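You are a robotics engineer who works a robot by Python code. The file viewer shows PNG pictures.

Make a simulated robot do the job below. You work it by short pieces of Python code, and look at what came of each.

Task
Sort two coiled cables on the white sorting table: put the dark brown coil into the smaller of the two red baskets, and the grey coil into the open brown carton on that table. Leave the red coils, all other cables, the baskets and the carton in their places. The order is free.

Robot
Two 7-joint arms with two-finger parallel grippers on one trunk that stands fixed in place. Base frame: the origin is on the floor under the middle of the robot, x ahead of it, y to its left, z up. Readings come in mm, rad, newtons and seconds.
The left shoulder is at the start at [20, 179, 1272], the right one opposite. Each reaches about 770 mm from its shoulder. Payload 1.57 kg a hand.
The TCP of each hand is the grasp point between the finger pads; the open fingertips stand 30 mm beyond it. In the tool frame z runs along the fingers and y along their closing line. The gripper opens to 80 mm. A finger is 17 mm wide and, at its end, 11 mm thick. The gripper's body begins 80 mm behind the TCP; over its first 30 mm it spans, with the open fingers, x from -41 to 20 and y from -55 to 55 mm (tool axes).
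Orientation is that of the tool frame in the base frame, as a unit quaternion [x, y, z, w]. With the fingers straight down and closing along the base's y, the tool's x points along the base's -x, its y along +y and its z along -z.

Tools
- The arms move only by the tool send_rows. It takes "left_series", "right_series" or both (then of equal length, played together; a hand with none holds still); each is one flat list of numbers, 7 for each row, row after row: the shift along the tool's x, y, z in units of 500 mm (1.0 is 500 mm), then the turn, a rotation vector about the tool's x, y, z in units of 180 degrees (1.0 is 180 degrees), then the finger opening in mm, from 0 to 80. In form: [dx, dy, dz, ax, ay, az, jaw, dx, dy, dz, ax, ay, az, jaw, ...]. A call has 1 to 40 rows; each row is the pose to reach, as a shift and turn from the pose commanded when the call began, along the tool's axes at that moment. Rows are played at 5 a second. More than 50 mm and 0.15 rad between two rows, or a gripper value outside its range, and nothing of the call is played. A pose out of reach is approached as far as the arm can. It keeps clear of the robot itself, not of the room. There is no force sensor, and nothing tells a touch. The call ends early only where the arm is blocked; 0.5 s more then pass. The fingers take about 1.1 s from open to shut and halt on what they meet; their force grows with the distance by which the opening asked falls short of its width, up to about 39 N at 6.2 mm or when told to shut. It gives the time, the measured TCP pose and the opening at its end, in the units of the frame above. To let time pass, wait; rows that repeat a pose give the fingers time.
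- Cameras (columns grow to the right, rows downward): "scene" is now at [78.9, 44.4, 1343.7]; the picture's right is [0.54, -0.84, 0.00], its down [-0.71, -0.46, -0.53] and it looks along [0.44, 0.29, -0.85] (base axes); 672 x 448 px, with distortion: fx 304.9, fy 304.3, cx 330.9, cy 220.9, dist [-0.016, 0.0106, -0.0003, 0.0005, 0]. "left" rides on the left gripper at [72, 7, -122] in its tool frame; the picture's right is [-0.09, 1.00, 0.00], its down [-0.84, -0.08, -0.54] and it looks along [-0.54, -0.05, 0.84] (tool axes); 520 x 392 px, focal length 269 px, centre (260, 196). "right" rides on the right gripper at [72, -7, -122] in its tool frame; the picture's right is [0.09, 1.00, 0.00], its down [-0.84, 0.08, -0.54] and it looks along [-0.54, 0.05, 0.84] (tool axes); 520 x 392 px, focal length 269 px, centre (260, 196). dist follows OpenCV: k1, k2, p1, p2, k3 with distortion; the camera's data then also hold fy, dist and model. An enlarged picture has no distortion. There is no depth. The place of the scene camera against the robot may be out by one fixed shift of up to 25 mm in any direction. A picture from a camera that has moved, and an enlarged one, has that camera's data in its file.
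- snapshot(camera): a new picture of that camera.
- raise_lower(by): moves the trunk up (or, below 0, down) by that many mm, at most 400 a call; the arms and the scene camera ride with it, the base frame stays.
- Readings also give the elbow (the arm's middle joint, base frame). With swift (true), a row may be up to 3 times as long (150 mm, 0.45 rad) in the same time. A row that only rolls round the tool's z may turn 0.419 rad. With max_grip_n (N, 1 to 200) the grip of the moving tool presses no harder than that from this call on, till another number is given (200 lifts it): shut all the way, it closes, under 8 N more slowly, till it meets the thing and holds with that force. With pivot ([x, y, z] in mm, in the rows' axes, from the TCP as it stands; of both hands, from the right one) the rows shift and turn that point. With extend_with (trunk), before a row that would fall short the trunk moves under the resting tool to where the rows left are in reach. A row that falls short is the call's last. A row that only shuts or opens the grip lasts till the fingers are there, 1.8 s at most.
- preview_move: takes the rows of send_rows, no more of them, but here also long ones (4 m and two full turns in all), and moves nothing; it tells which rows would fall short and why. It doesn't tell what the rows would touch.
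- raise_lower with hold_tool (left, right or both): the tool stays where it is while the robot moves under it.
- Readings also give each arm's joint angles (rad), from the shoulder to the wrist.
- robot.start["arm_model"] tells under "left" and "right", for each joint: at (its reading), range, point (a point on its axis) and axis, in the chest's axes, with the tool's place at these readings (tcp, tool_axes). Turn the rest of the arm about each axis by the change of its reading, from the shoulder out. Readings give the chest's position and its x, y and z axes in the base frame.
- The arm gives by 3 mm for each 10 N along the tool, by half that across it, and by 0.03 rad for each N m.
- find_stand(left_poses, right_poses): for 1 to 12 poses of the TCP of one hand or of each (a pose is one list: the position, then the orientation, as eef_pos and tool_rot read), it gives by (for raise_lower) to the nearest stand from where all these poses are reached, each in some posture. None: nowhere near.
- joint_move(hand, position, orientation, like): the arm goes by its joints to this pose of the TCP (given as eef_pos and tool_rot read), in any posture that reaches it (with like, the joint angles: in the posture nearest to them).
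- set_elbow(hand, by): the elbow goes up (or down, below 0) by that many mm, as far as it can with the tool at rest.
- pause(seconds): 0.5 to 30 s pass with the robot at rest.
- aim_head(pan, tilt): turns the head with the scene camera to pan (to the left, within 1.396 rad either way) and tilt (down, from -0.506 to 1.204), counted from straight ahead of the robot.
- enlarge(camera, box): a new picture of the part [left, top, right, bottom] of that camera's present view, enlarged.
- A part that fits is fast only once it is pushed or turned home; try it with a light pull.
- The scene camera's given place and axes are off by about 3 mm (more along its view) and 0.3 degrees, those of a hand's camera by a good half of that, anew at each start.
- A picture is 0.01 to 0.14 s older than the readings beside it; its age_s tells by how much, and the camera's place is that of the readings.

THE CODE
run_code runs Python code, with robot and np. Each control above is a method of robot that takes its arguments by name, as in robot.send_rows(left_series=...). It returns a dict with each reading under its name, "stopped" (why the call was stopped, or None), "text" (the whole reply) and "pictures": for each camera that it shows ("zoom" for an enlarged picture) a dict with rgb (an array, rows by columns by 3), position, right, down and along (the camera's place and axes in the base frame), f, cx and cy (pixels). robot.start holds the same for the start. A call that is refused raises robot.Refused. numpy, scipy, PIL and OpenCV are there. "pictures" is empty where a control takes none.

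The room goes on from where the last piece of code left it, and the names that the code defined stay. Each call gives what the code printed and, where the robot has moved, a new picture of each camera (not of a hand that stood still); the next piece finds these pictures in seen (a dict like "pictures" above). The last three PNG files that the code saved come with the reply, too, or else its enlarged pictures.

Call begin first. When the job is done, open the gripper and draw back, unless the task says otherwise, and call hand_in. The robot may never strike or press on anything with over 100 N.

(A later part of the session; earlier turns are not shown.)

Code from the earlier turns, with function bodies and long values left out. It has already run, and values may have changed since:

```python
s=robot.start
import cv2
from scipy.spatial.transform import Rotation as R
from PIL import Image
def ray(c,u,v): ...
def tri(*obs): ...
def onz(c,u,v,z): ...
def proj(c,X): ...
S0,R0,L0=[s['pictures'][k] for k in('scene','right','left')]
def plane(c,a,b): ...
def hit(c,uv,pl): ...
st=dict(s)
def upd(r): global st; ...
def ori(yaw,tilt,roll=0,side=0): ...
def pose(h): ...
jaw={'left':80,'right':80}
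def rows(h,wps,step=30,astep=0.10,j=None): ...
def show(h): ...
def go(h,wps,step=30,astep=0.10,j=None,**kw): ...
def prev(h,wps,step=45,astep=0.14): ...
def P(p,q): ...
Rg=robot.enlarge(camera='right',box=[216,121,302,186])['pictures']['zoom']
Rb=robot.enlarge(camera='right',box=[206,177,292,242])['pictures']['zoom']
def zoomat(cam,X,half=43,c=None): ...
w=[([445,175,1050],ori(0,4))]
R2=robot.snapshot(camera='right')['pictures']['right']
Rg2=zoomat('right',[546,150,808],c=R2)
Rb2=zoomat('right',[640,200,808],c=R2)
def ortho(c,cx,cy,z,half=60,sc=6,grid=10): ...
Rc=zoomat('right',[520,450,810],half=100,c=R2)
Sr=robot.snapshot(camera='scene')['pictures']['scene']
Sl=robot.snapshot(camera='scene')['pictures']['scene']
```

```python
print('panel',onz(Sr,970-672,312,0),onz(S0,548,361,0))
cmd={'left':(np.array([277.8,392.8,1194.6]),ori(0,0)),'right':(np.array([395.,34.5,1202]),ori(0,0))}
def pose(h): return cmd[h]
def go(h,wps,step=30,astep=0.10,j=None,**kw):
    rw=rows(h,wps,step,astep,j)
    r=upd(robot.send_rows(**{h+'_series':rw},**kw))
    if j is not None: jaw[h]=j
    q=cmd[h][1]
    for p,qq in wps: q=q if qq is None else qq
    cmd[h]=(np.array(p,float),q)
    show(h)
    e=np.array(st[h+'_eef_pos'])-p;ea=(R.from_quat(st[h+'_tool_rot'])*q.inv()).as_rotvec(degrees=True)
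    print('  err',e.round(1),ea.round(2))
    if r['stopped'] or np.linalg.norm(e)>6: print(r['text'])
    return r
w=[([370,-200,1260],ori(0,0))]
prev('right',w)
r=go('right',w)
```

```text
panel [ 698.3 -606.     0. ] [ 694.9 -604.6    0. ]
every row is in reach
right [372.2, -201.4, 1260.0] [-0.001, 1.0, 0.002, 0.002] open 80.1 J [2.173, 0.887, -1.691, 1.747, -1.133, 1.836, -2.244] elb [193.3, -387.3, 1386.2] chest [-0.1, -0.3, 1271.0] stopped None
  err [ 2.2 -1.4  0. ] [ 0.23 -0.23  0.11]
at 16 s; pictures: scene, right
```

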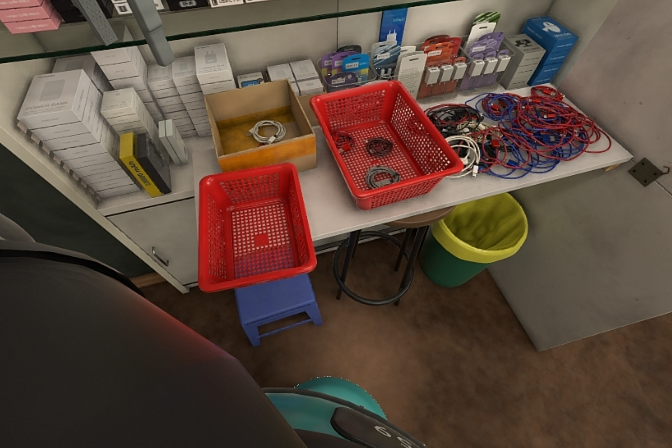

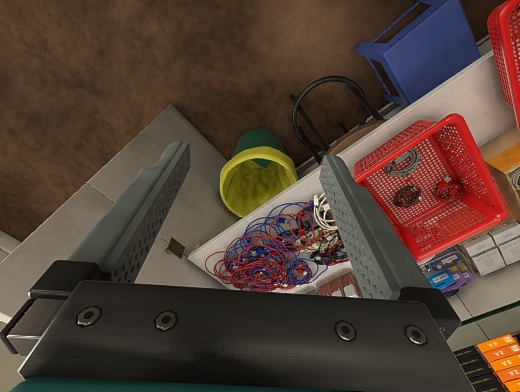

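```python
w=[([500,200,1200],ori(25,15))]
prev('left',w)
r=go('left',w)
def trunk(by,**kw):
    z0=st['chest position'][2]
    r=upd(robot.raise_lower(by=by,**kw))
    for h in cmd:
        if kw.get('hold_tool') not in (h,'both'): cmd[h]=(cmd[h][0]+[0,0,by],cmd[h][1])
        show(h);print('  err',(np.array(st[h+'_eef_pos'])-cmd[h][0]).round(1))
    return r
r=trunk(-100)
```

```text
every row is in reach
left [500.1, 197.9, 1197.4] [-0.216, 0.968, 0.028, 0.127] open 80.0 J [-0.855, 2.564, 0.885, 1.487, 1.941, -1.302, 1.143] elb [225.1, 319.5, 1429.2] chest [-0.3, -0.1, 1271.2] stopped None
  err [ 0.1 -2.1 -2.6] [-0.06  0.04  0.15]
left [500.9, 198.7, 1099.6] [-0.215, 0.968, 0.027, 0.128] open 80.0 J [-0.852, 2.56, 0.888, 1.489, 1.939, -1.304, 1.14] elb [223.8, 321.8, 1322.9] chest [0.3, 0.5, 1171.9] stopped None
  err [ 0.9 -1.3 -0.4]
right [372.1, -201.7, 1159.0] [0.0, 1.0, 0.001, 0.002] open 80.1 J [2.175, 0.885, -1.693, 1.747, -1.131, 1.836, -2.243] elb [193.0, -384.8, 1287.2] chest [0.3, 0.5, 1171.9] stopped None
  err [ 2.1 -1.7 -1. ]
at 20 s; pictures: scene, right, left
```

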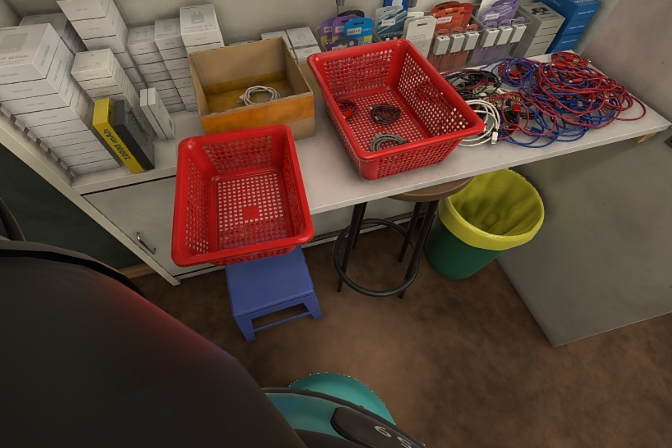

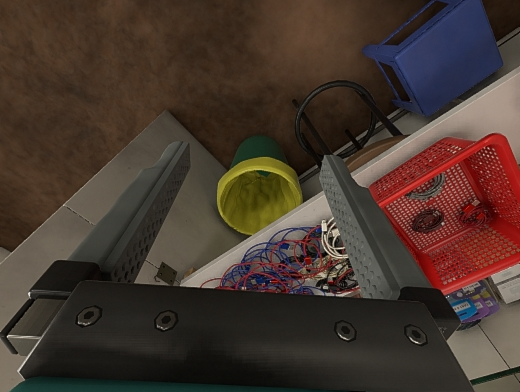

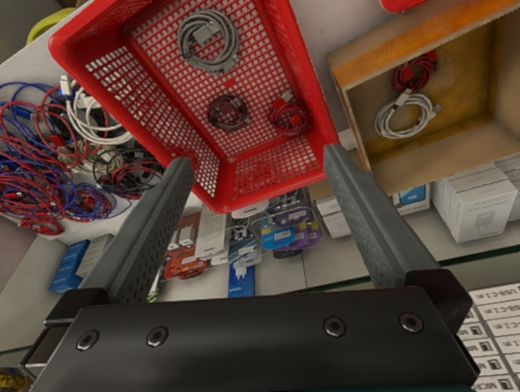

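```python
L1=seen['left']
from scipy.optimize import least_squares
AM=s['arm_model']
def fk(h,J):
    m=AM[h];Rm=np.eye(3);t=np.zeros(3);pts=[]
    for i in range(7):
        p=np.array(m['point'][i]);a=np.array(m['axis'][i]);a=a/np.linalg.norm(a)
        pts.append(Rm@p+t)
        Ri=R.from_rotvec(a*(J[i]-m['at'][i])).as_matrix()
        t=Rm@(p-Ri@p)+t;Rm=Rm@Ri
    return Rm@np.array(m['tcp'])+t,R.from_matrix(Rm@np.array(m['tool_axes']).T),pts
print(fk('left',st['left_joint angles'])[0]+st['chest position'],fk('left',st['left_joint angles'])[1].as_quat())
def ik(h,p,q,cz,J0,w=2.0):
    rg=np.array(AM[h]['range']);J0=np.clip(J0,rg[:,0]+.03,rg[:,1]-.03)
    def f(J):
        a,b,_=fk(h,J);return np.r_[a+[0,0,cz]-p,200*(b*q.inv()).as_rotvec(),w*(J-J0)]
    o=least_squares(f,J0,bounds=(rg[:,0]+.02,rg[:,1]-.02))
    return o.x.round(2),round(float(np.linalg.norm(o.fun[:6])),1),(fk(h,o.x)[2][3]+[0,0,cz]).round(0)
qb=ori(27,28);tipb=np.array([637,199,806.]);pb=tipb-qb.apply([0,0,30]);print(pb)
for cz in (1072,1022):
  print('cz',cz)
  for J0 in ([-0.855,2.56,0.885,1.487,1.941,-1.302,1.143],[1.7,0.2,-1.7,0.9,1.3,-1.2,1.0],[1.7,0.2,-1.7,0.9,-1.3,1.2,-2.0],[1.7,0.2,1.7,0.9,1.3,1.2,1.0],[1.2,0.3,-1.0,0.9,1.3,-1.2,1.0]):
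    print(ik('left',pb,qb,cz,np.array(J0)))
prev('left',[(pb+[0,0,200],qb),(pb+[0,0,100],qb)]);
```

```text
[ 500.74118355  199.26673403 1099.83711212] [-0.2148086   0.96791379  0.02718047  0.12752014]
[624.45093324 192.60593112 832.48842779]
cz 1072
(array([-1.13,  2.55,  0.72,  1.51,  1.42, -0.7 ,  1.46]), 72.2, array([ 257.,  327., 1160.]))
(array([ 1.56,  0.4 , -1.79,  0.98,  1.23, -1.17,  1.18]), 0.0, array([ 299.,  268., 1064.]))
(array([ 1.67,  0.37, -2.02,  0.98, -1.73,  1.06, -1.93]), 0.0, array([ 301.,  261., 1086.]))
(array([ 1.87, -0.38,  2.45,  1.14,  1.09,  0.55,  2.98]), 23.3, array([ 291.,   88., 1132.]))
(array([ 1.34,  0.4 , -1.29,  0.98,  0.86, -1.36,  1.06]), 0.0, array([ 294.,  266., 1016.]))
cz 1022
(array([-1.13,  2.55,  0.85,  1.45,  1.47, -0.85,  1.36]), 56.2, array([ 257.,  325., 1113.]))
(array([ 1.65,  0.42, -1.76,  1.01,  1.27, -1.25,  1.15]), 0.0, array([ 297.,  271., 1039.]))
(array([ 1.75,  0.39, -1.99,  1.01, -1.69,  1.15, -1.97]), 0.0, array([ 297.,  265., 1062.]))
(array([ 1.98, -0.38,  2.46,  1.17,  1.04,  0.63,  2.98]), 26.3, array([ 283.,   87., 1112.]))
(array([ 1.42,  0.4 , -1.27,  1.01,  0.91, -1.45,  1.04]), 0.0, array([297., 269., 990.]))
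left hand would fall short: row 2, 3, 4, 5, 6, 7 (row 2: joint 1, 2 at its end (1 is at the shoulder); short by 13.0 mm and 0.017 rad; another posture of the arm reaches the last pose; with extend_with the robot looks for a place from which the rows are in reach)
at 20 s; pictures: scene
```

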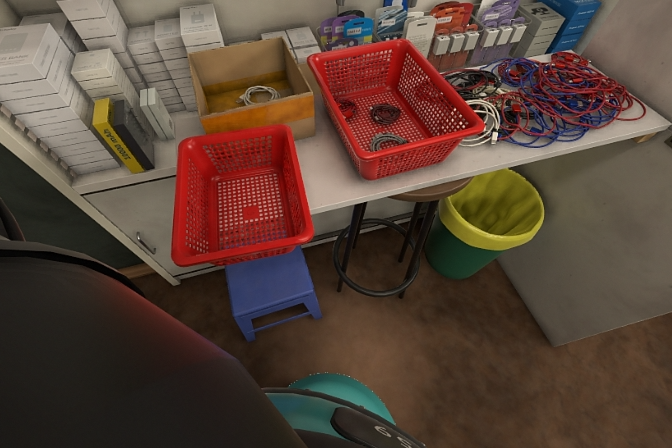

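```python
def sim(h,Ja,Jb,cz):
    for t in np.linspace(0,1,9):
        J=np.array(Ja)*(1-t)+np.array(Jb)*t;a,b,pts=fk(h,J)
        print(round(t,2),(a+[0,0,cz]).round(0),'wr',(pts[5]+[0,0,cz]).round(0),'el',(pts[3]+[0,0,cz]).round(0))
pA=np.array([300,330,1200.]);qA=ori(0,0)
Ja=ik('left',pA,qA,1272,np.array([0.295,1.986,-0.134,1.96,2.005,-1.583,0.302]));print(Ja)
Jb=ik('left',pA,qA,1272,np.array([2.2,1.1,-1.9,1.9,1.5,-1.7,0.5]));print(Jb)
sim('left',Ja[0],Jb[0],1272)
pB=np.array([400,250,1200.])
Jb=ik('left',pB,qA,1272,np.array([2.1,0.9,-1.8,1.7,1.3,-1.7,0.5]));print(Jb)
sim('left',Ja[0],Jb[0],1272)
```

```text
(array([ 0.01,  2.14,  0.12,  2.02,  2.14, -1.43,  0.44]), 0.0, array([  47.,  423., 1431.]))
(array([ 2.28,  1.4 , -1.85,  2.02,  1.87, -1.9 ,  0.65]), 0.0, array([  83.,  461., 1316.]))
0.0 [ 300.  329. 1201.] wr [ 299.  329. 1411.] el [  47.  423. 1432.]
0.12 [ 279.  361. 1201.] wr [ 271.  373. 1411.] el [   9.  440. 1405.]
0.25 [ 263.  376. 1191.] wr [ 252.  403. 1399.] el [ -12.  453. 1370.]
0.38 [ 258.  375. 1177.] wr [ 246.  418. 1382.] el [ -17.  463. 1334.]
0.5 [ 262.  365. 1165.] wr [ 252.  418. 1368.] el [  -6.  469. 1304.]
0.62 [ 271.  349. 1161.] wr [ 266.  405. 1363.] el [  16.  471. 1285.]
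0.75 [ 282.  336. 1165.] wr [ 282.  383. 1370.] el [  43.  471. 1281.]
0.88 [ 292.  328. 1178.] wr [ 295.  357. 1386.] el [  67.  467. 1292.]
1.0 [ 299.  330. 1199.] wr [ 300.  330. 1409.] el [  83.  462. 1316.]
(array([ 2.03,  0.98, -1.73,  1.71,  1.86, -1.76,  0.74]), 0.0, array([ 187.,  406., 1351.]))
0.0 [ 300.  329. 1201.] wr [ 299.  329. 1411.] el [  47.  423. 1432.]
0.12 [ 291.  360. 1193.] wr [ 280.  384. 1401.] el [  17.  446. 1392.]
0.25 [ 290.  369. 1174.] wr [ 273.  417. 1378.] el [   8.  462. 1347.]
0.38 [ 301.  358. 1154.] wr [ 284.  428. 1351.] el [  21.  470. 1306.]
0.5 [ 320.  334. 1141.] wr [ 309.  417. 1333.] el [  50.  470. 1276.]
0.62 [ 342.  303. 1138.] wr [ 342.  387. 1331.] el [  90.  463. 1265.]
0.75 [ 364.  274. 1147.] wr [ 372.  345. 1345.] el [ 132.  449. 1275.]
0.88 [ 384.  254. 1166.] wr [ 393.  296. 1372.] el [ 167.  430. 1305.]
1.0 [ 400.  249. 1198.] wr [ 401.  249. 1408.] el [ 188.  405. 1350.]
at 20 s; pictures: none, as the robot has not moved
```

```python
r=trunk(100)
w=[(pA,qA)]
prev('left',w)
r=go('left',w)
def jm(h,p,q,like):
    r=upd(robot.joint_move(hand=h,position=[float(x) for x in p],orientation=[float(x) for x in q.as_quat()],like=[float(x) for x in like]))
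    cmd[h]=(np.array(p,float),q);show(h);print(r['text'][:300]);return r
r=jm('left',pB,qA,Jb[0])
```

```text
left [499.9, 198.1, 1197.2] [-0.215, 0.968, 0.028, 0.127] open 80.0 J [-0.857, 2.559, 0.888, 1.492, 1.934, -1.3, 1.143] elb [226.1, 323.6, 1424.2] chest [0.4, -0.1, 1272.1] stopped None
  err [-0.1 -1.9 -2.8]
right [372.9, -201.4, 1256.7] [0.0, 1.0, 0.001, 0.002] open 80.1 J [2.169, 0.887, -1.695, 1.751, -1.134, 1.833, -2.243] elb [191.3, -386.9, 1387.6] chest [0.4, -0.1, 1272.1] stopped None
  err [ 2.9 -1.4 -3.3]
every row is in reach
left [298.5, 328.5, 1196.0] [0.0, 1.0, 0.0, 0.003] open 80.0 J [-0.424, 1.785, 0.789, 2.035, 1.909, -1.787, 0.627] elb [71.5, 461.5, 1341.1] chest [0.1, -0.6, 1272.5] stopped None
  err [-1.5 -1.5 -4. ] [ 0.   -0.34  0.  ]
left [400.6, 249.2, 1200.0] [0.002, 1.0, -0.002, 0.0] open 80.0 J [1.972, 0.988, -1.642, 1.709, 1.831, -1.799, 0.74] elb [188.0, 407.7, 1341.2] chest [-0.8, -0.7, 1272.3] stopped None
clock: 29.2
left_eef_pos: [400.6, 249.2, 1200.0]
left_tool_rot: [0.002, 1.0, -0.002, 0.0]
left_opening: 80.0
left_joint angles: [1.972, 0.988, -1.642, 1.709, 1.831, -1.799, 0.74]
left_elbow: [188.0, 407.7, 1341.2]
right_eef_pos: [371.2, -201.2, 1259.1]
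right_tool_rot: [0.0, 1.0, 0.001, 0.002]
right_
at 29 s; pictures: scene, right, left
```

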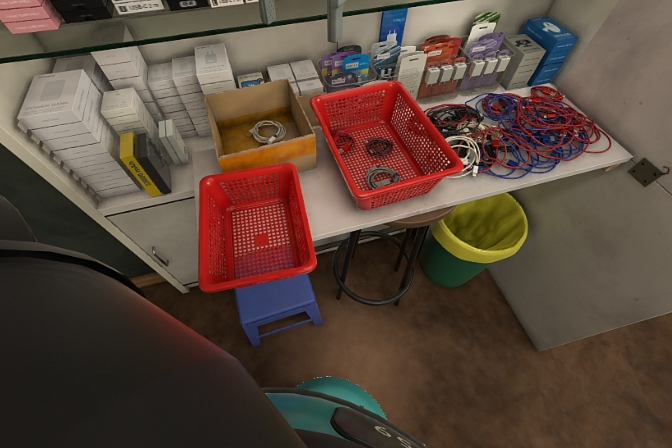

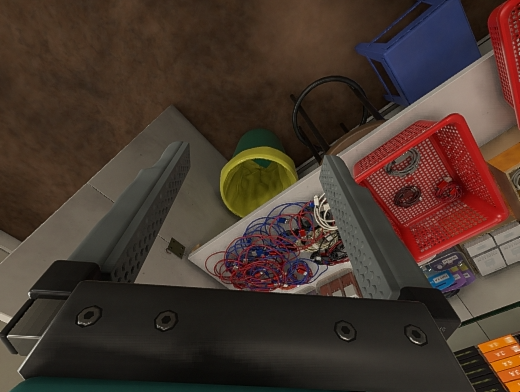

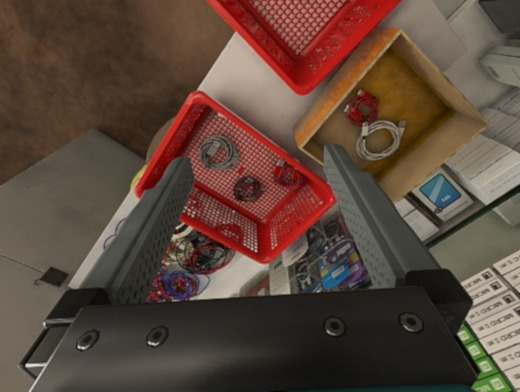

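```python
L2=seen['left']
qb=ori(27,28,180)
w=[([470,220,1200],ori(14,12,90)),([560,170,1200],qb)]
prev('left',w,step=30,astep=0.12)
r=go('left',w,astep=0.12)
r=trunk(-100)
```

```text
every row is in reach
left [560.5, 169.9, 1198.7] [0.943, 0.225, 0.236, -0.058] open 80.0 J [1.904, 0.534, -1.717, 1.375, 1.372, -1.518, -1.848] elb [271.6, 302.5, 1355.4] chest [-0.3, -0.9, 1271.1] stopped None
  err [ 0.5 -0.1 -1.3] [ 0.23 -0.05 -0.11]
left [560.7, 168.9, 1099.5] [0.943, 0.227, 0.237, -0.058] open 80.0 J [1.909, 0.532, -1.721, 1.372, 1.375, -1.518, -1.848] elb [269.6, 301.0, 1255.4] chest [-0.5, 0.3, 1173.1] stopped None
  err [ 0.7 -1.1 -0.5]
right [371.4, -201.9, 1158.2] [0.0, 1.0, 0.001, 0.002] open 80.1 J [2.176, 0.883, -1.698, 1.747, -1.131, 1.833, -2.243] elb [194.8, -385.6, 1288.0] chest [-0.5, 0.3, 1173.1] stopped None
  err [ 1.4 -1.9 -1.8]
at 36 s; pictures: scene, right, left
```

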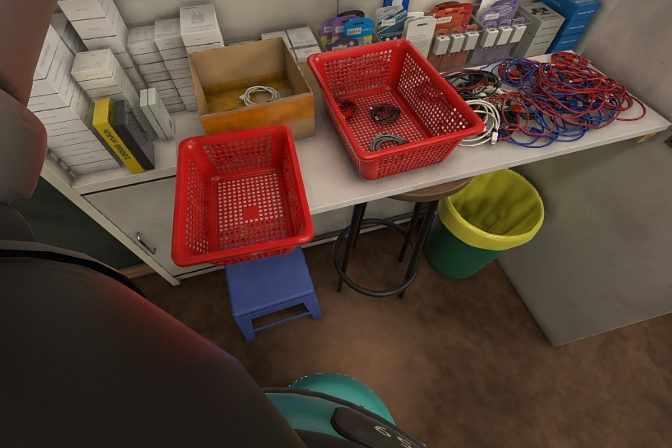

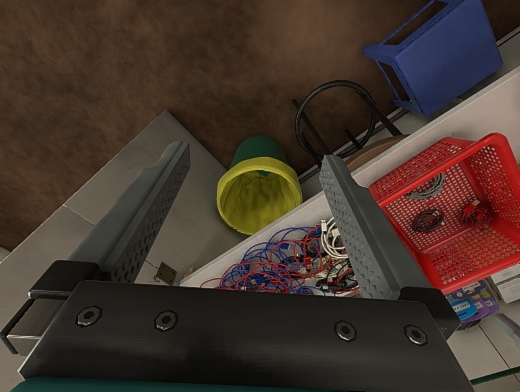

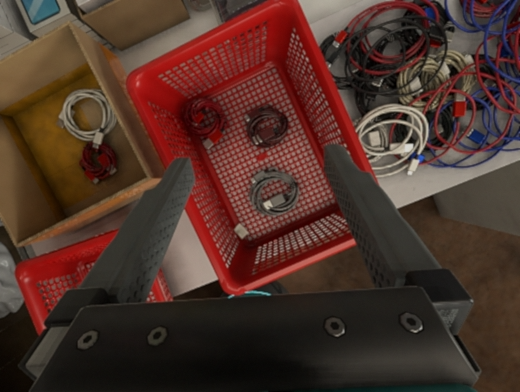

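```python
L3=seen['left']
Lc=zoomat('left',[500,455,810],half=85,c=L3)
w=[([380,-200,1160],ori(-100,0)),([360,-190,1160],ori(-215,15))]
prev('right',w,step=30,astep=0.13)
r=go('right',w,astep=0.13)
```

```text
right hand would fall short: row 26, 27, 28, 29, 30 (row 26: joint 6, 7 at its end (1 is at the shoulder); short by 1.0 mm and 2.164 rad; another posture of the arm reaches the last pose; with extend_with the robot looks for a place from which the rows are in reach)
right [360.6, -192.6, 1158.1] [0.946, -0.298, -0.123, -0.039] open 80.1 J [2.464, 0.757, -2.227, 1.595, -0.723, 1.679, 1.264] elb [176.6, -364.0, 1335.0] chest [-0.5, 0.0, 1172.6] stopped None
  err [ 0.6 -2.6 -1.9] [-0.08 -0.16  0.03]
at 43 s; pictures: scene, right, 070_zoom.png
```

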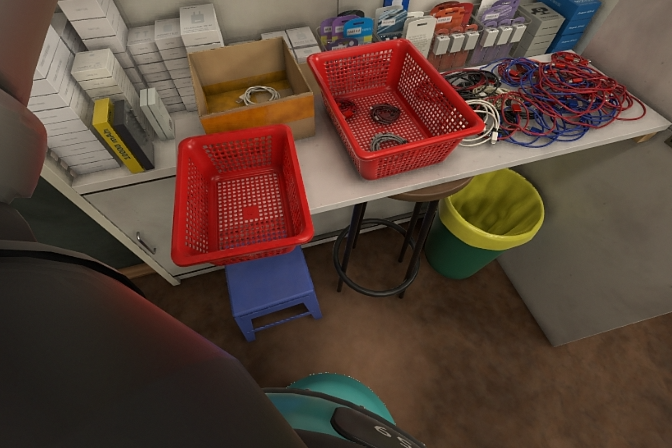

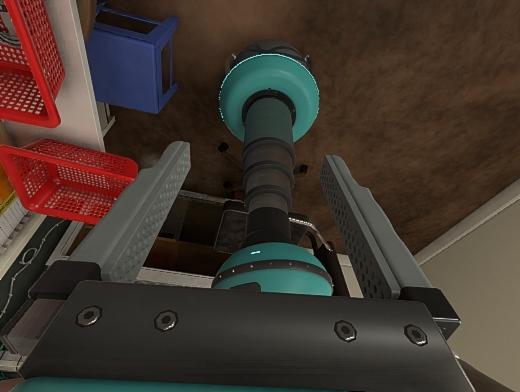

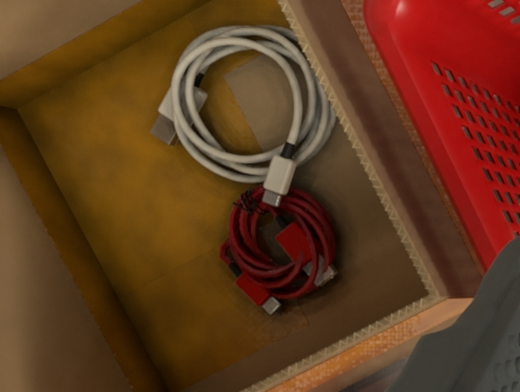

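```python
w=[([380,-200,1160],ori(-100,0)),([440,-130,1180],ori(25,0))]
t=prev('right',w,step=30,astep=0.13)['text']
if 'every row' in t:
    r=go('right',w,astep=0.13)
    r=trunk(-100)
    upd(robot.aim_head(pan=0.45,tilt=0.75))
```

```text
right hand would fall short: row 25, 26, 27, 28, 29, 30, 31, 32, 33 (row 25: joint 3, 7 at its end (1 is at the shoulder); short by 2.0 mm and 1.187 rad; another posture of the arm reaches the last pose; with extend_with the robot looks for a place from which the rows are in reach)
at 43 s; pictures: scene
```

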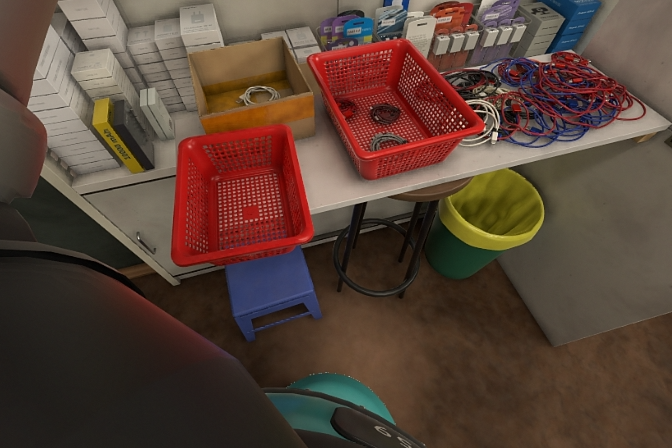

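```python
def safe(h,w,step=30,astep=0.10,**kw):
    t=robot.preview_move(**{h+'_series':rows(h,w,step,astep)})['text']
    if 'every row' not in t: raise RuntimeError(t)
    return go(h,w,step,astep,**kw)
r=safe('right',[([380,-200,1160],ori(-100,0))],astep=0.13)
r=safe('right',[([440,-130,1180],ori(25,0))],astep=0.13)
r=trunk(-100)
upd(robot.aim_head(pan=0.45,tilt=0.75));
```

```text
right [382.8, -202.5, 1158.1] [0.765, 0.644, 0.001, -0.001] open 80.1 J [2.271, 0.843, -1.852, 1.698, -1.086, 1.765, -0.564] elb [187.6, -381.0, 1304.9] chest [-0.2, 0.5, 1173.4] stopped None
  err [ 2.8 -2.5 -1.9] [ 0.16 -0.01  0.18]
right [443.1, -131.8, 1179.6] [-0.217, 0.976, 0.0, -0.001] open 80.1 J [2.089, 0.529, -1.648, 1.319, -1.173, 1.859, -2.749] elb [254.6, -302.0, 1303.3] chest [-0.0, -0.1, 1173.6] stopped None
  err [ 3.1 -1.8 -0.4] [-0.02  0.11  0.07]
left [560.2, 169.8, 1000.9] [0.943, 0.226, 0.237, -0.057] open 80.0 J [1.908, 0.534, -1.721, 1.374, 1.375, -1.517, -1.848] elb [272.7, 302.7, 1153.2] chest [-0.2, -0.9, 1072.3] stopped None
  err [ 0.2 -0.2  0.9]
right [442.4, -131.0, 1080.3] [-0.221, 0.975, 0.0, 0.001] open 80.1 J [2.101, 0.529, -1.665, 1.319, -1.164, 1.848, -2.758] elb [248.7, -301.2, 1204.5] chest [-0.2, -0.9, 1072.3] stopped None
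  err [ 2.4 -1.   0.3]
at 53 s; pictures: scene, right, left
```

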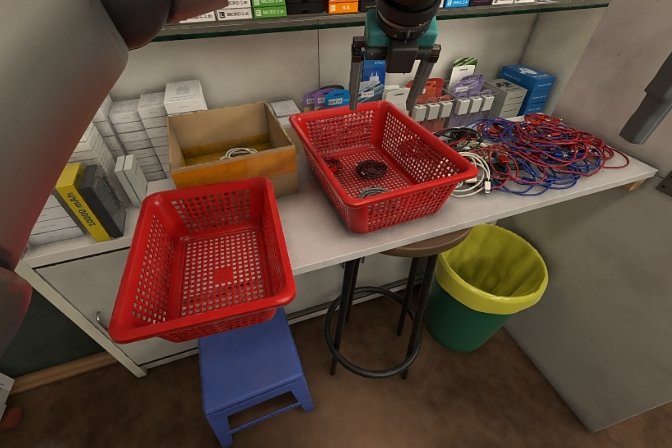

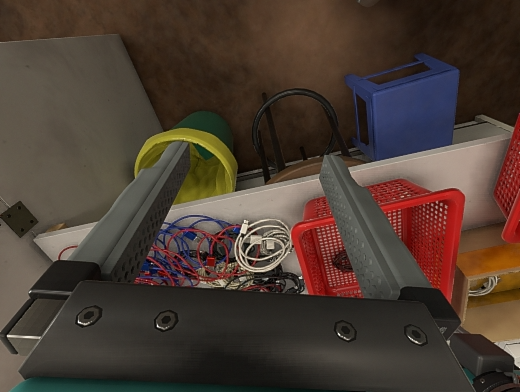

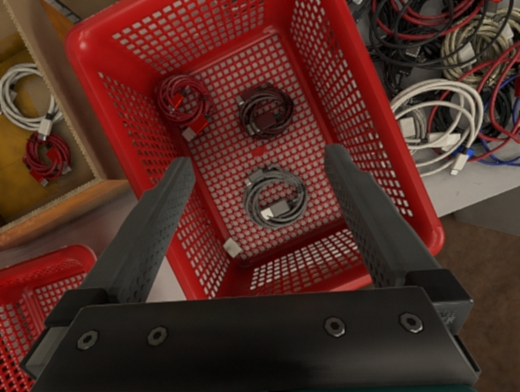

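```python
L4=seen['left']
Lg4=zoomat('left',[546,150,808],half=50,c=L4);Lb4=zoomat('left',[638,200,808],half=50,c=L4)
r=safe('right',[([470,-90,1090],ori(25,0))],j=5)
pb=np.array([637.5,199.5,805])-qb.apply([0,0,30])
r=safe('left',[(pb+[0,0,90],qb)])
L5=robot.snapshot(camera='left')['pictures']['left']
Lb5=zoomat('left',[638,200,808],half=70,c=L5)
Image.fromarray(np.hstack([ortho(c,640,200,808,55) for c in (Lb4,Lb5)])).save('ob.png')
```

```text
right [473.9, -91.0, 1089.0] [-0.221, 0.975, -0.001, 0.001] open 4.8 J [2.077, 0.321, -1.66, 1.037, -1.187, 1.873, -2.833] elb [270.1, -245.1, 1208.7] chest [-0.2, -1.1, 1072.3] stopped None
  err [ 3.9 -1.  -1. ] [-0.09 -0.14  0.54]
left [625.6, 194.0, 919.5] [0.944, 0.227, 0.234, -0.058] open 80.0 J [1.712, 0.41, -1.737, 0.991, 1.307, -1.314, -2.04] elb [293.5, 270.4, 1106.2] chest [-0.3, -0.9, 1072.3] stopped None
  err [ 0.6  0.9 -2. ] [0.12 0.18 0.09]
at 55 s; pictures: scene, right, left, ob.png
```

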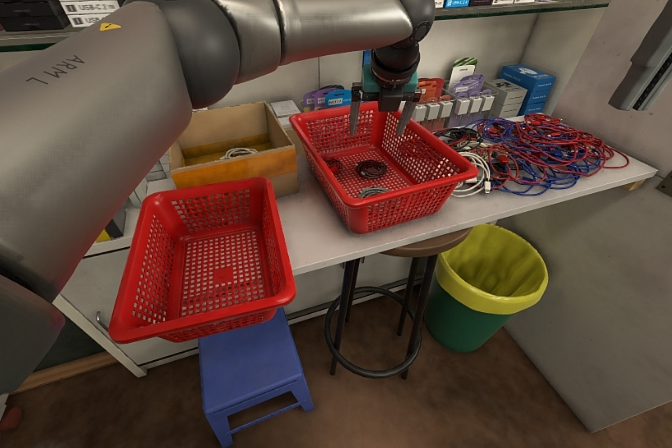

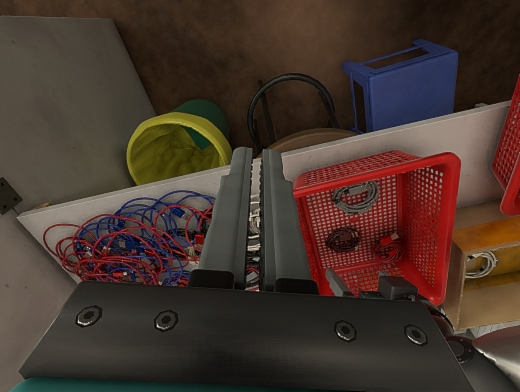

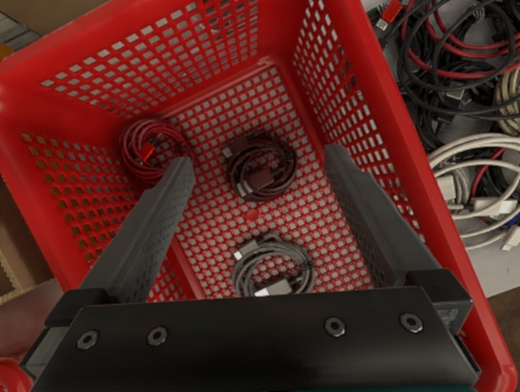

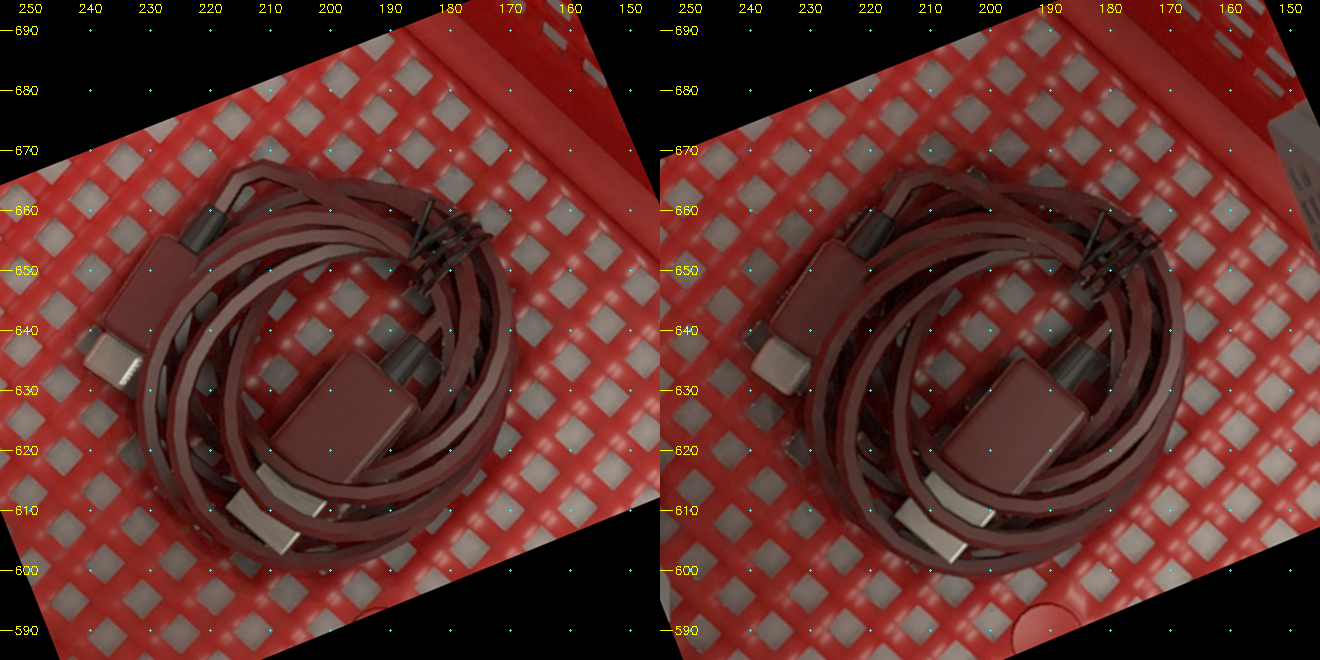

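```python
Ld5=zoomat('left',[592,190,803],half=60,c=L5)
r=safe('left',[(np.array([535,140,935.]),qb)])
L6=robot.snapshot(camera='left')['pictures']['left']
Ld6=zoomat('left',[592,190,803],half=60,c=L6)
Lg6=zoomat('left',[543,150,808],half=70,c=L6)
Lb6=zoomat('left',[633,200,808],half=70,c=L6)
Image.fromarray(np.hstack([ortho(c,590,190,803,30,10,5) for c in (Ld5,Ld6)])).save('od.png')
Image.fromarray(np.hstack([ortho(c,545,150,812,55) for c in (Lg4,Lg6)])).save('og.png')
```

```text
left [535.8, 140.8, 935.2] [0.943, 0.227, 0.236, -0.057] open 80.0 J [1.815, 0.541, -1.756, 1.562, 1.29, -1.477, -1.635] elb [275.5, 304.8, 1128.0] chest [1.2, 0.2, 1069.7] stopped None
  err [0.8 0.8 0.2] [ 0.07 -0.09  0.07]
at 57 s; pictures: scene, left, od.png, og.png
```

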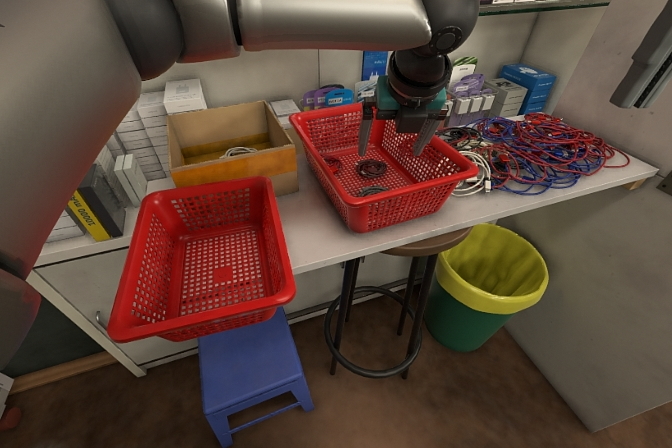

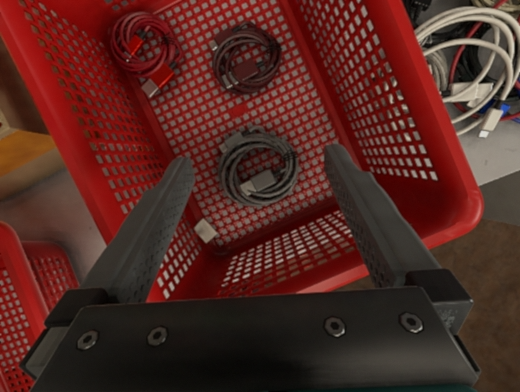

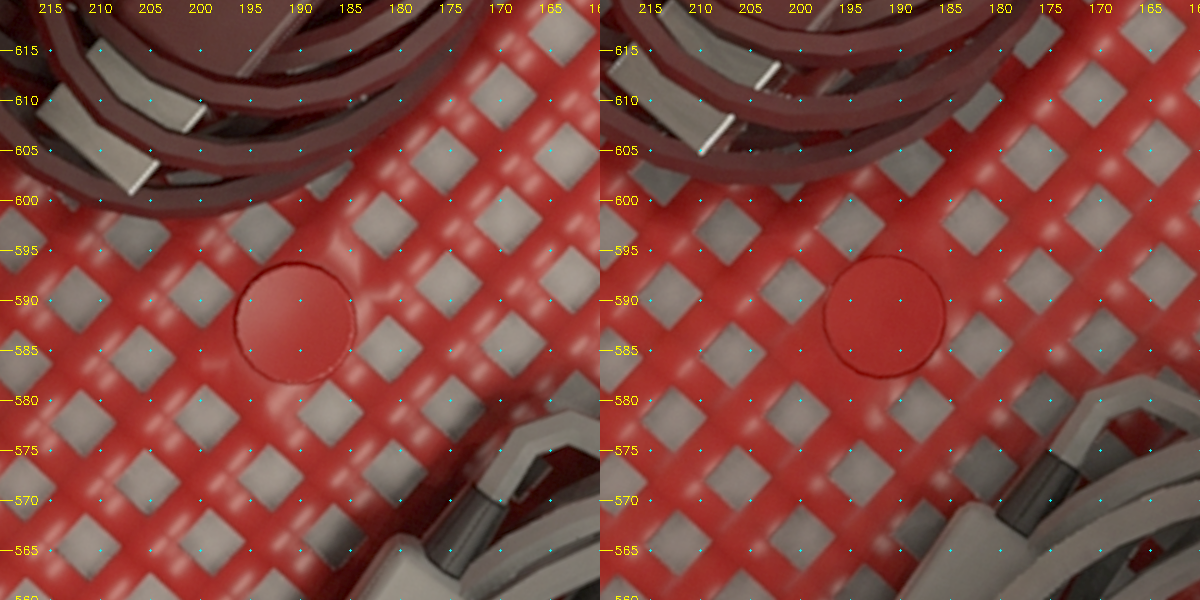

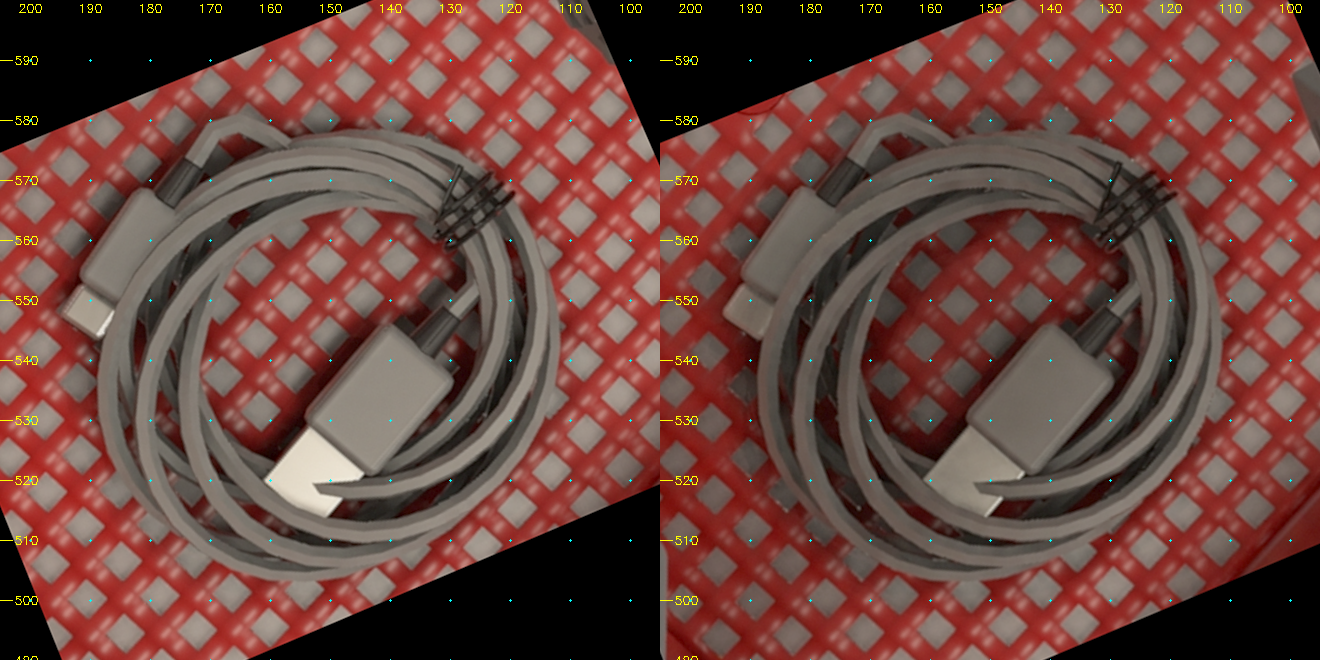

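```python
tipb=np.array([633.5,199,810.]);pb=tipb-qb.apply([0,0,30]);print(pb)
r=safe('left',[(pb+[-5,0,95],qb),(pb+[0,0,24],qb)],step=20)
L7=robot.snapshot(camera='left')['pictures']['left']
Lb7=zoomat('left',[633,200,815],half=115,c=L7)
Rb7=zoomat('right',[633,200,820],half=50)
```

```text
[620.95093324 192.60593112 836.48842779]
left [619.2, 191.1, 859.1] [0.943, 0.227, 0.235, -0.058] open 80.0 J [1.599, 0.426, -1.759, 1.038, 1.225, -1.222, -1.955] elb [297.7, 274.8, 1080.2] chest [1.2, -1.1, 1077.1] stopped None
  err [-1.8 -1.5 -1.4] [0.15 0.05 0.11]
at 59 s; pictures: scene, left, 103_zoom.png, 105_zoom.png
```

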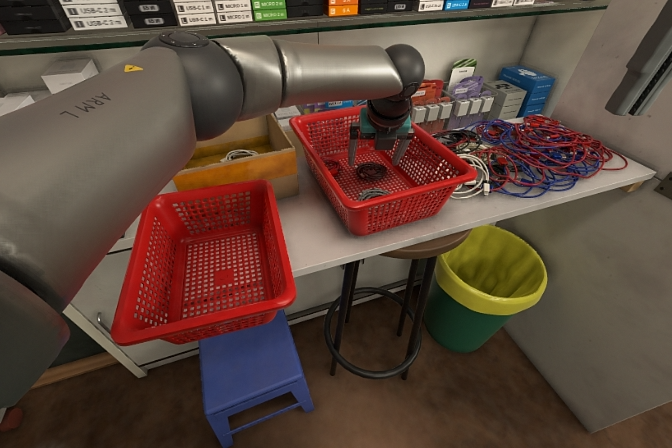

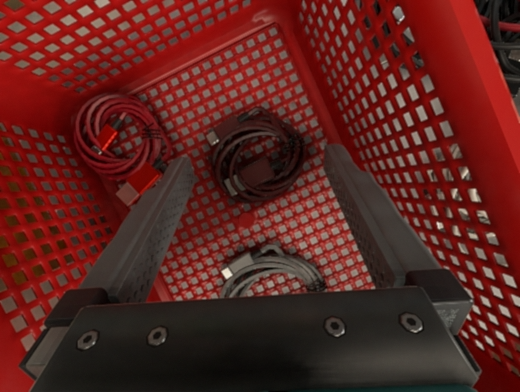

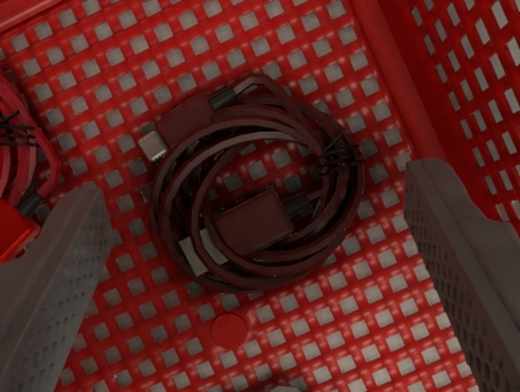

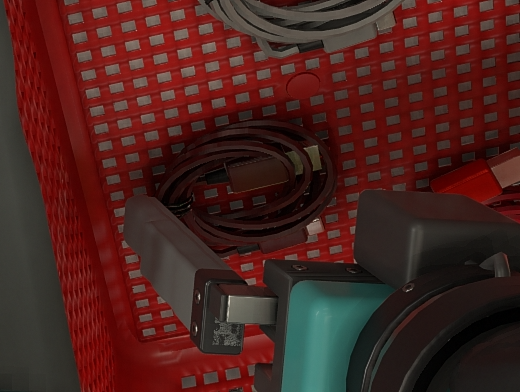

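```python
def foot(im,cx,cy,half,sc,tip,q,op,col=(0,255,0)):
    for sg in(1,-1):
        pts=[tip+q.apply([a,sg*b,0]) for a,b in((-8.5,op/2),(8.5,op/2),(8.5,op/2+11),(-8.5,op/2+11))]
        cv2.polylines(im,[np.array([[(cy+half-p[1])*sc,(cx+half-p[0])*sc] for p in pts],'i4')],True,col,1)
    return im
ims=[foot(ortho(c,632,205,812,75,4.5),632,205,75,4.5,tipb,qb,80) for c in (Lb7,L6)]
Image.fromarray(np.hstack(ims)).save('ob.png')
pm=np.array(st['left_eef_pos']);qm=R.from_quat(st['left_tool_rot'])
for a in(-8.5,0,8.5):print([proj(Lb7,pm+qm.apply([a,b,30])) for b in (40,-40)])
```

```text
[array([409.7, 216.5]), array([126.4, 240.1])]
[array([410.9, 188.6]), array([119.9, 213.4])]
[array([412.2, 159. ]), array([113.1, 185.3])]
at 59 s; pictures: ob.png
```

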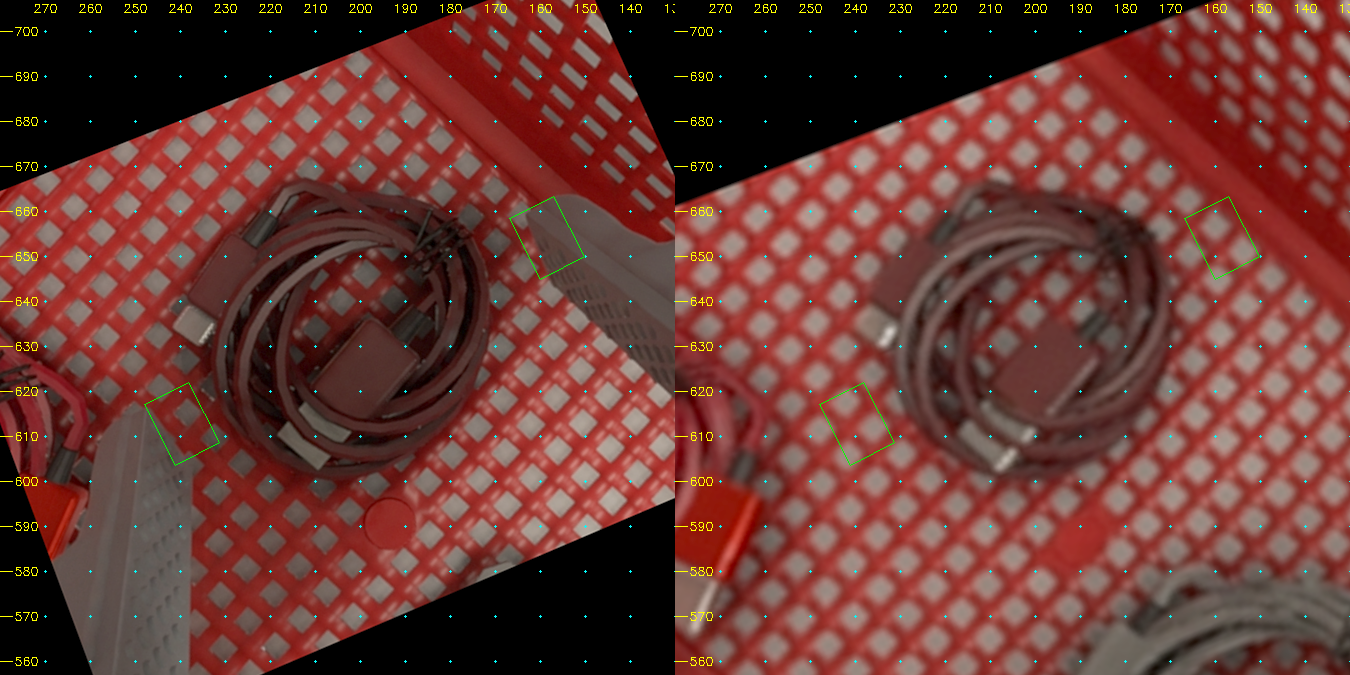

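```python
pb=pb+[1.2,-0.6,0]
for dz in (10,4,1):
    r=go('left',[(pb+[0,0,dz],qb)],step=6)
    if np.array(st['left_eef_pos'])[2]-(pb[2]+dz)>2.5: break
L8=robot.snapshot(camera='left')['pictures']['left']
Lb8=zoomat('left',[633,200,815],half=115,c=L8)
Rb8=zoomat('right',[633,200,820],half=50)
Sb8=zoomat('scene',[633,200,820],half=56)
```

```text
left [622.7, 190.6, 846.6] [0.944, 0.226, 0.236, -0.057] open 80.0 J [1.569, 0.412, -1.761, 1.009, 1.215, -1.196, -1.958] elb [298.0, 268.7, 1073.5] chest [1.3, -1.1, 1077.1] stopped None
  err [ 0.5 -1.4  0.1] [ 0.09 -0.05 -0.06]
left [623.2, 191.4, 841.3] [0.943, 0.226, 0.236, -0.057] open 80.0 J [1.56, 0.41, -1.763, 1.005, 1.21, -1.187, -1.955] elb [299.7, 268.2, 1070.5] chest [1.2, -1.1, 1077.1] stopped None
  err [ 1.  -0.6  0.8] [ 0.09 -0.08 -0.03]
left [621.7, 191.1, 837.4] [0.943, 0.226, 0.236, -0.057] open 80.0 J [1.553, 0.408, -1.763, 1.002, 1.206, -1.18, -1.953] elb [299.0, 269.0, 1065.6] chest [1.3, -1.1, 1077.1] stopped None
  err [-0.5 -0.9 -0.1] [ 0.09 -0.08 -0.03]
at 61 s; pictures: scene, left, 111_zoom.png, 113_zoom.png, 115_zoom.png
```

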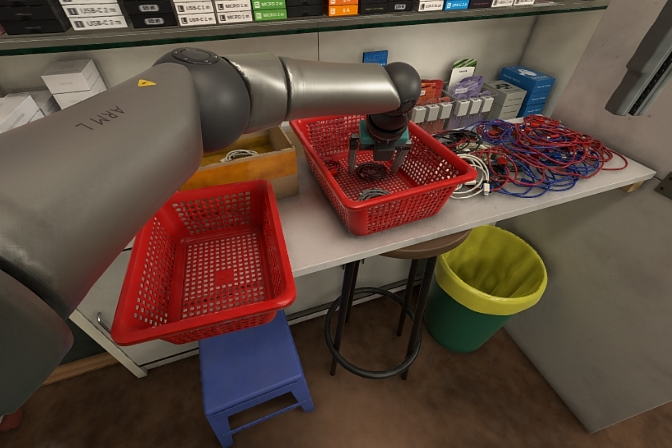

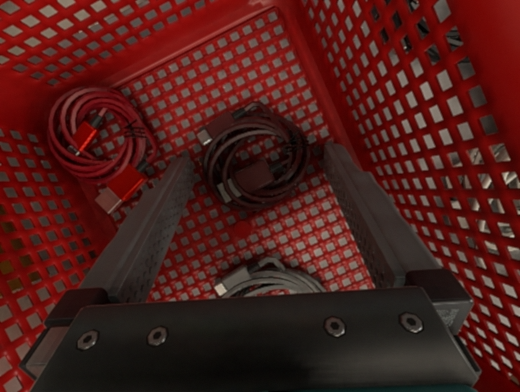

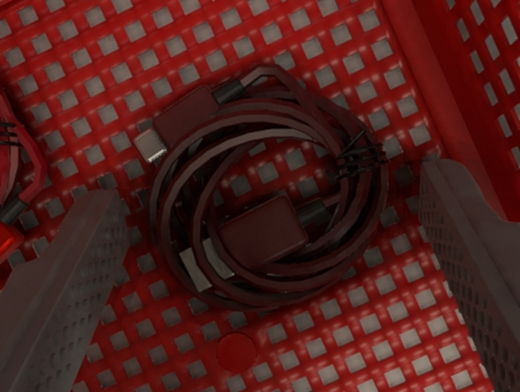

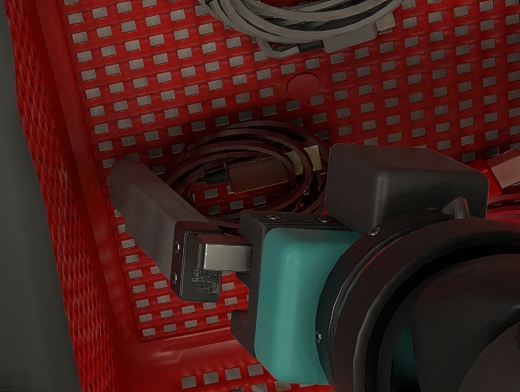

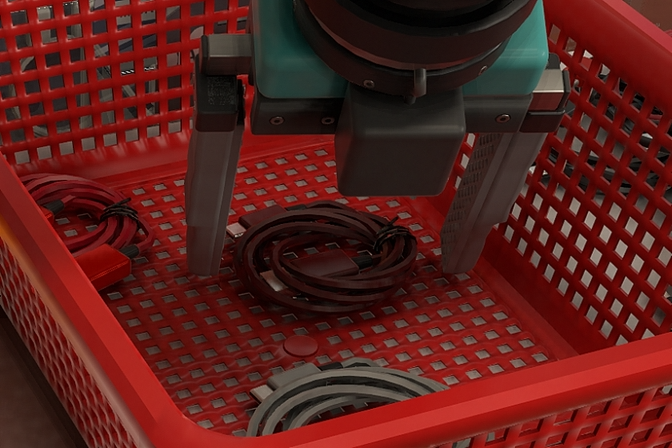

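```python
r=go('left',[(pb+[0,0,-1.2],qb)],step=6)
r=go('left',[(cmd['left'][0],qb)],j=0,max_grip_n=20)
upd(robot.pause(seconds=0.6));show('left')
L9=robot.snapshot(camera='left')['pictures']['left']
Lb9=zoomat('left',[633,200,815],half=115,c=L9)
Sb9=zoomat('scene',[633,200,820],half=56)
```

```text
left [623.4, 192.0, 835.0] [0.943, 0.226, 0.236, -0.057] open 80.0 J [1.55, 0.408, -1.763, 0.998, 1.203, -1.176, -1.953] elb [298.0, 268.9, 1065.7] chest [1.2, -1.1, 1077.1] stopped None
  err [ 1.2 -0.  -0.3] [ 0.09 -0.08 -0.03]
left [623.4, 192.0, 834.9] [0.943, 0.226, 0.236, -0.057] open 65.1 J [1.548, 0.407, -1.763, 0.998, 1.203, -1.176, -1.953] elb [298.0, 268.9, 1065.7] chest [1.2, -1.1, 1077.1] stopped None
  err [ 1.2 -0.  -0.4] [ 0.09 -0.08 -0.03]
left [623.5, 191.9, 834.9] [0.943, 0.226, 0.236, -0.057] open 65.1 J [1.548, 0.407, -1.763, 0.998, 1.203, -1.176, -1.953] elb [298.0, 268.9, 1065.7] chest [1.2, -1.1, 1077.1] stopped None
at 63 s; pictures: scene, left, 121_zoom.png, 123_zoom.png
```

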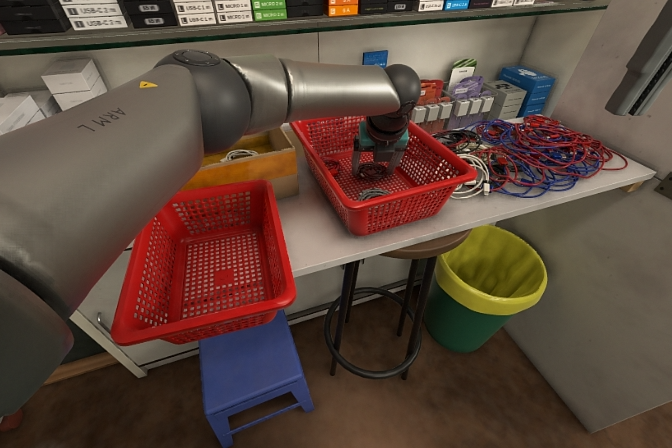

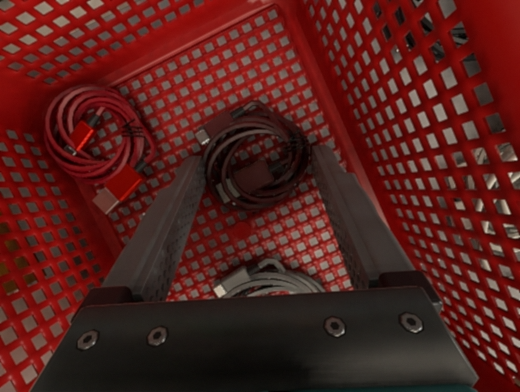

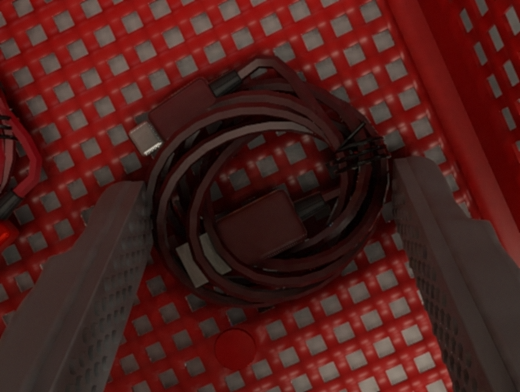

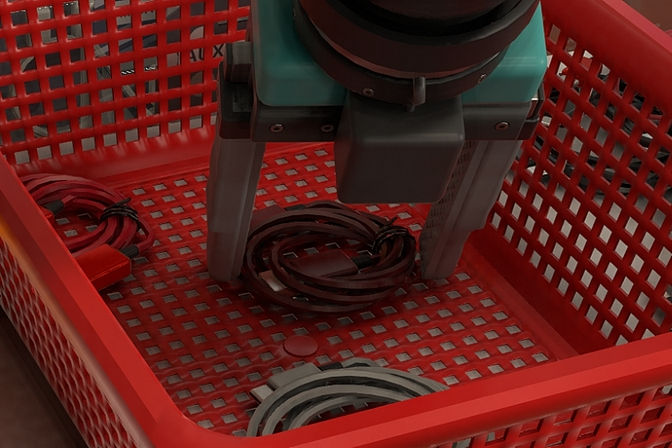

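```python
r=go('left',[(pb+[0,0,25],qb)],step=8)
L10=robot.snapshot(camera='left')['pictures']['left']
Lb10=zoomat('left',[633,200,840],half=115,c=L10)
Sb10=zoomat('scene',[633,200,830],half=56)
```

```text
left [622.9, 190.4, 862.5] [0.943, 0.226, 0.236, -0.057] open 65.1 J [1.593, 0.415, -1.74, 1.016, 1.22, -1.229, -1.97] elb [297.1, 269.9, 1080.0] chest [1.1, -1.1, 1077.2] stopped None
  err [ 0.7 -1.6  1. ] [ 0.09 -0.08 -0.03]
at 64 s; pictures: scene, left, 127_zoom.png, 129_zoom.png
```

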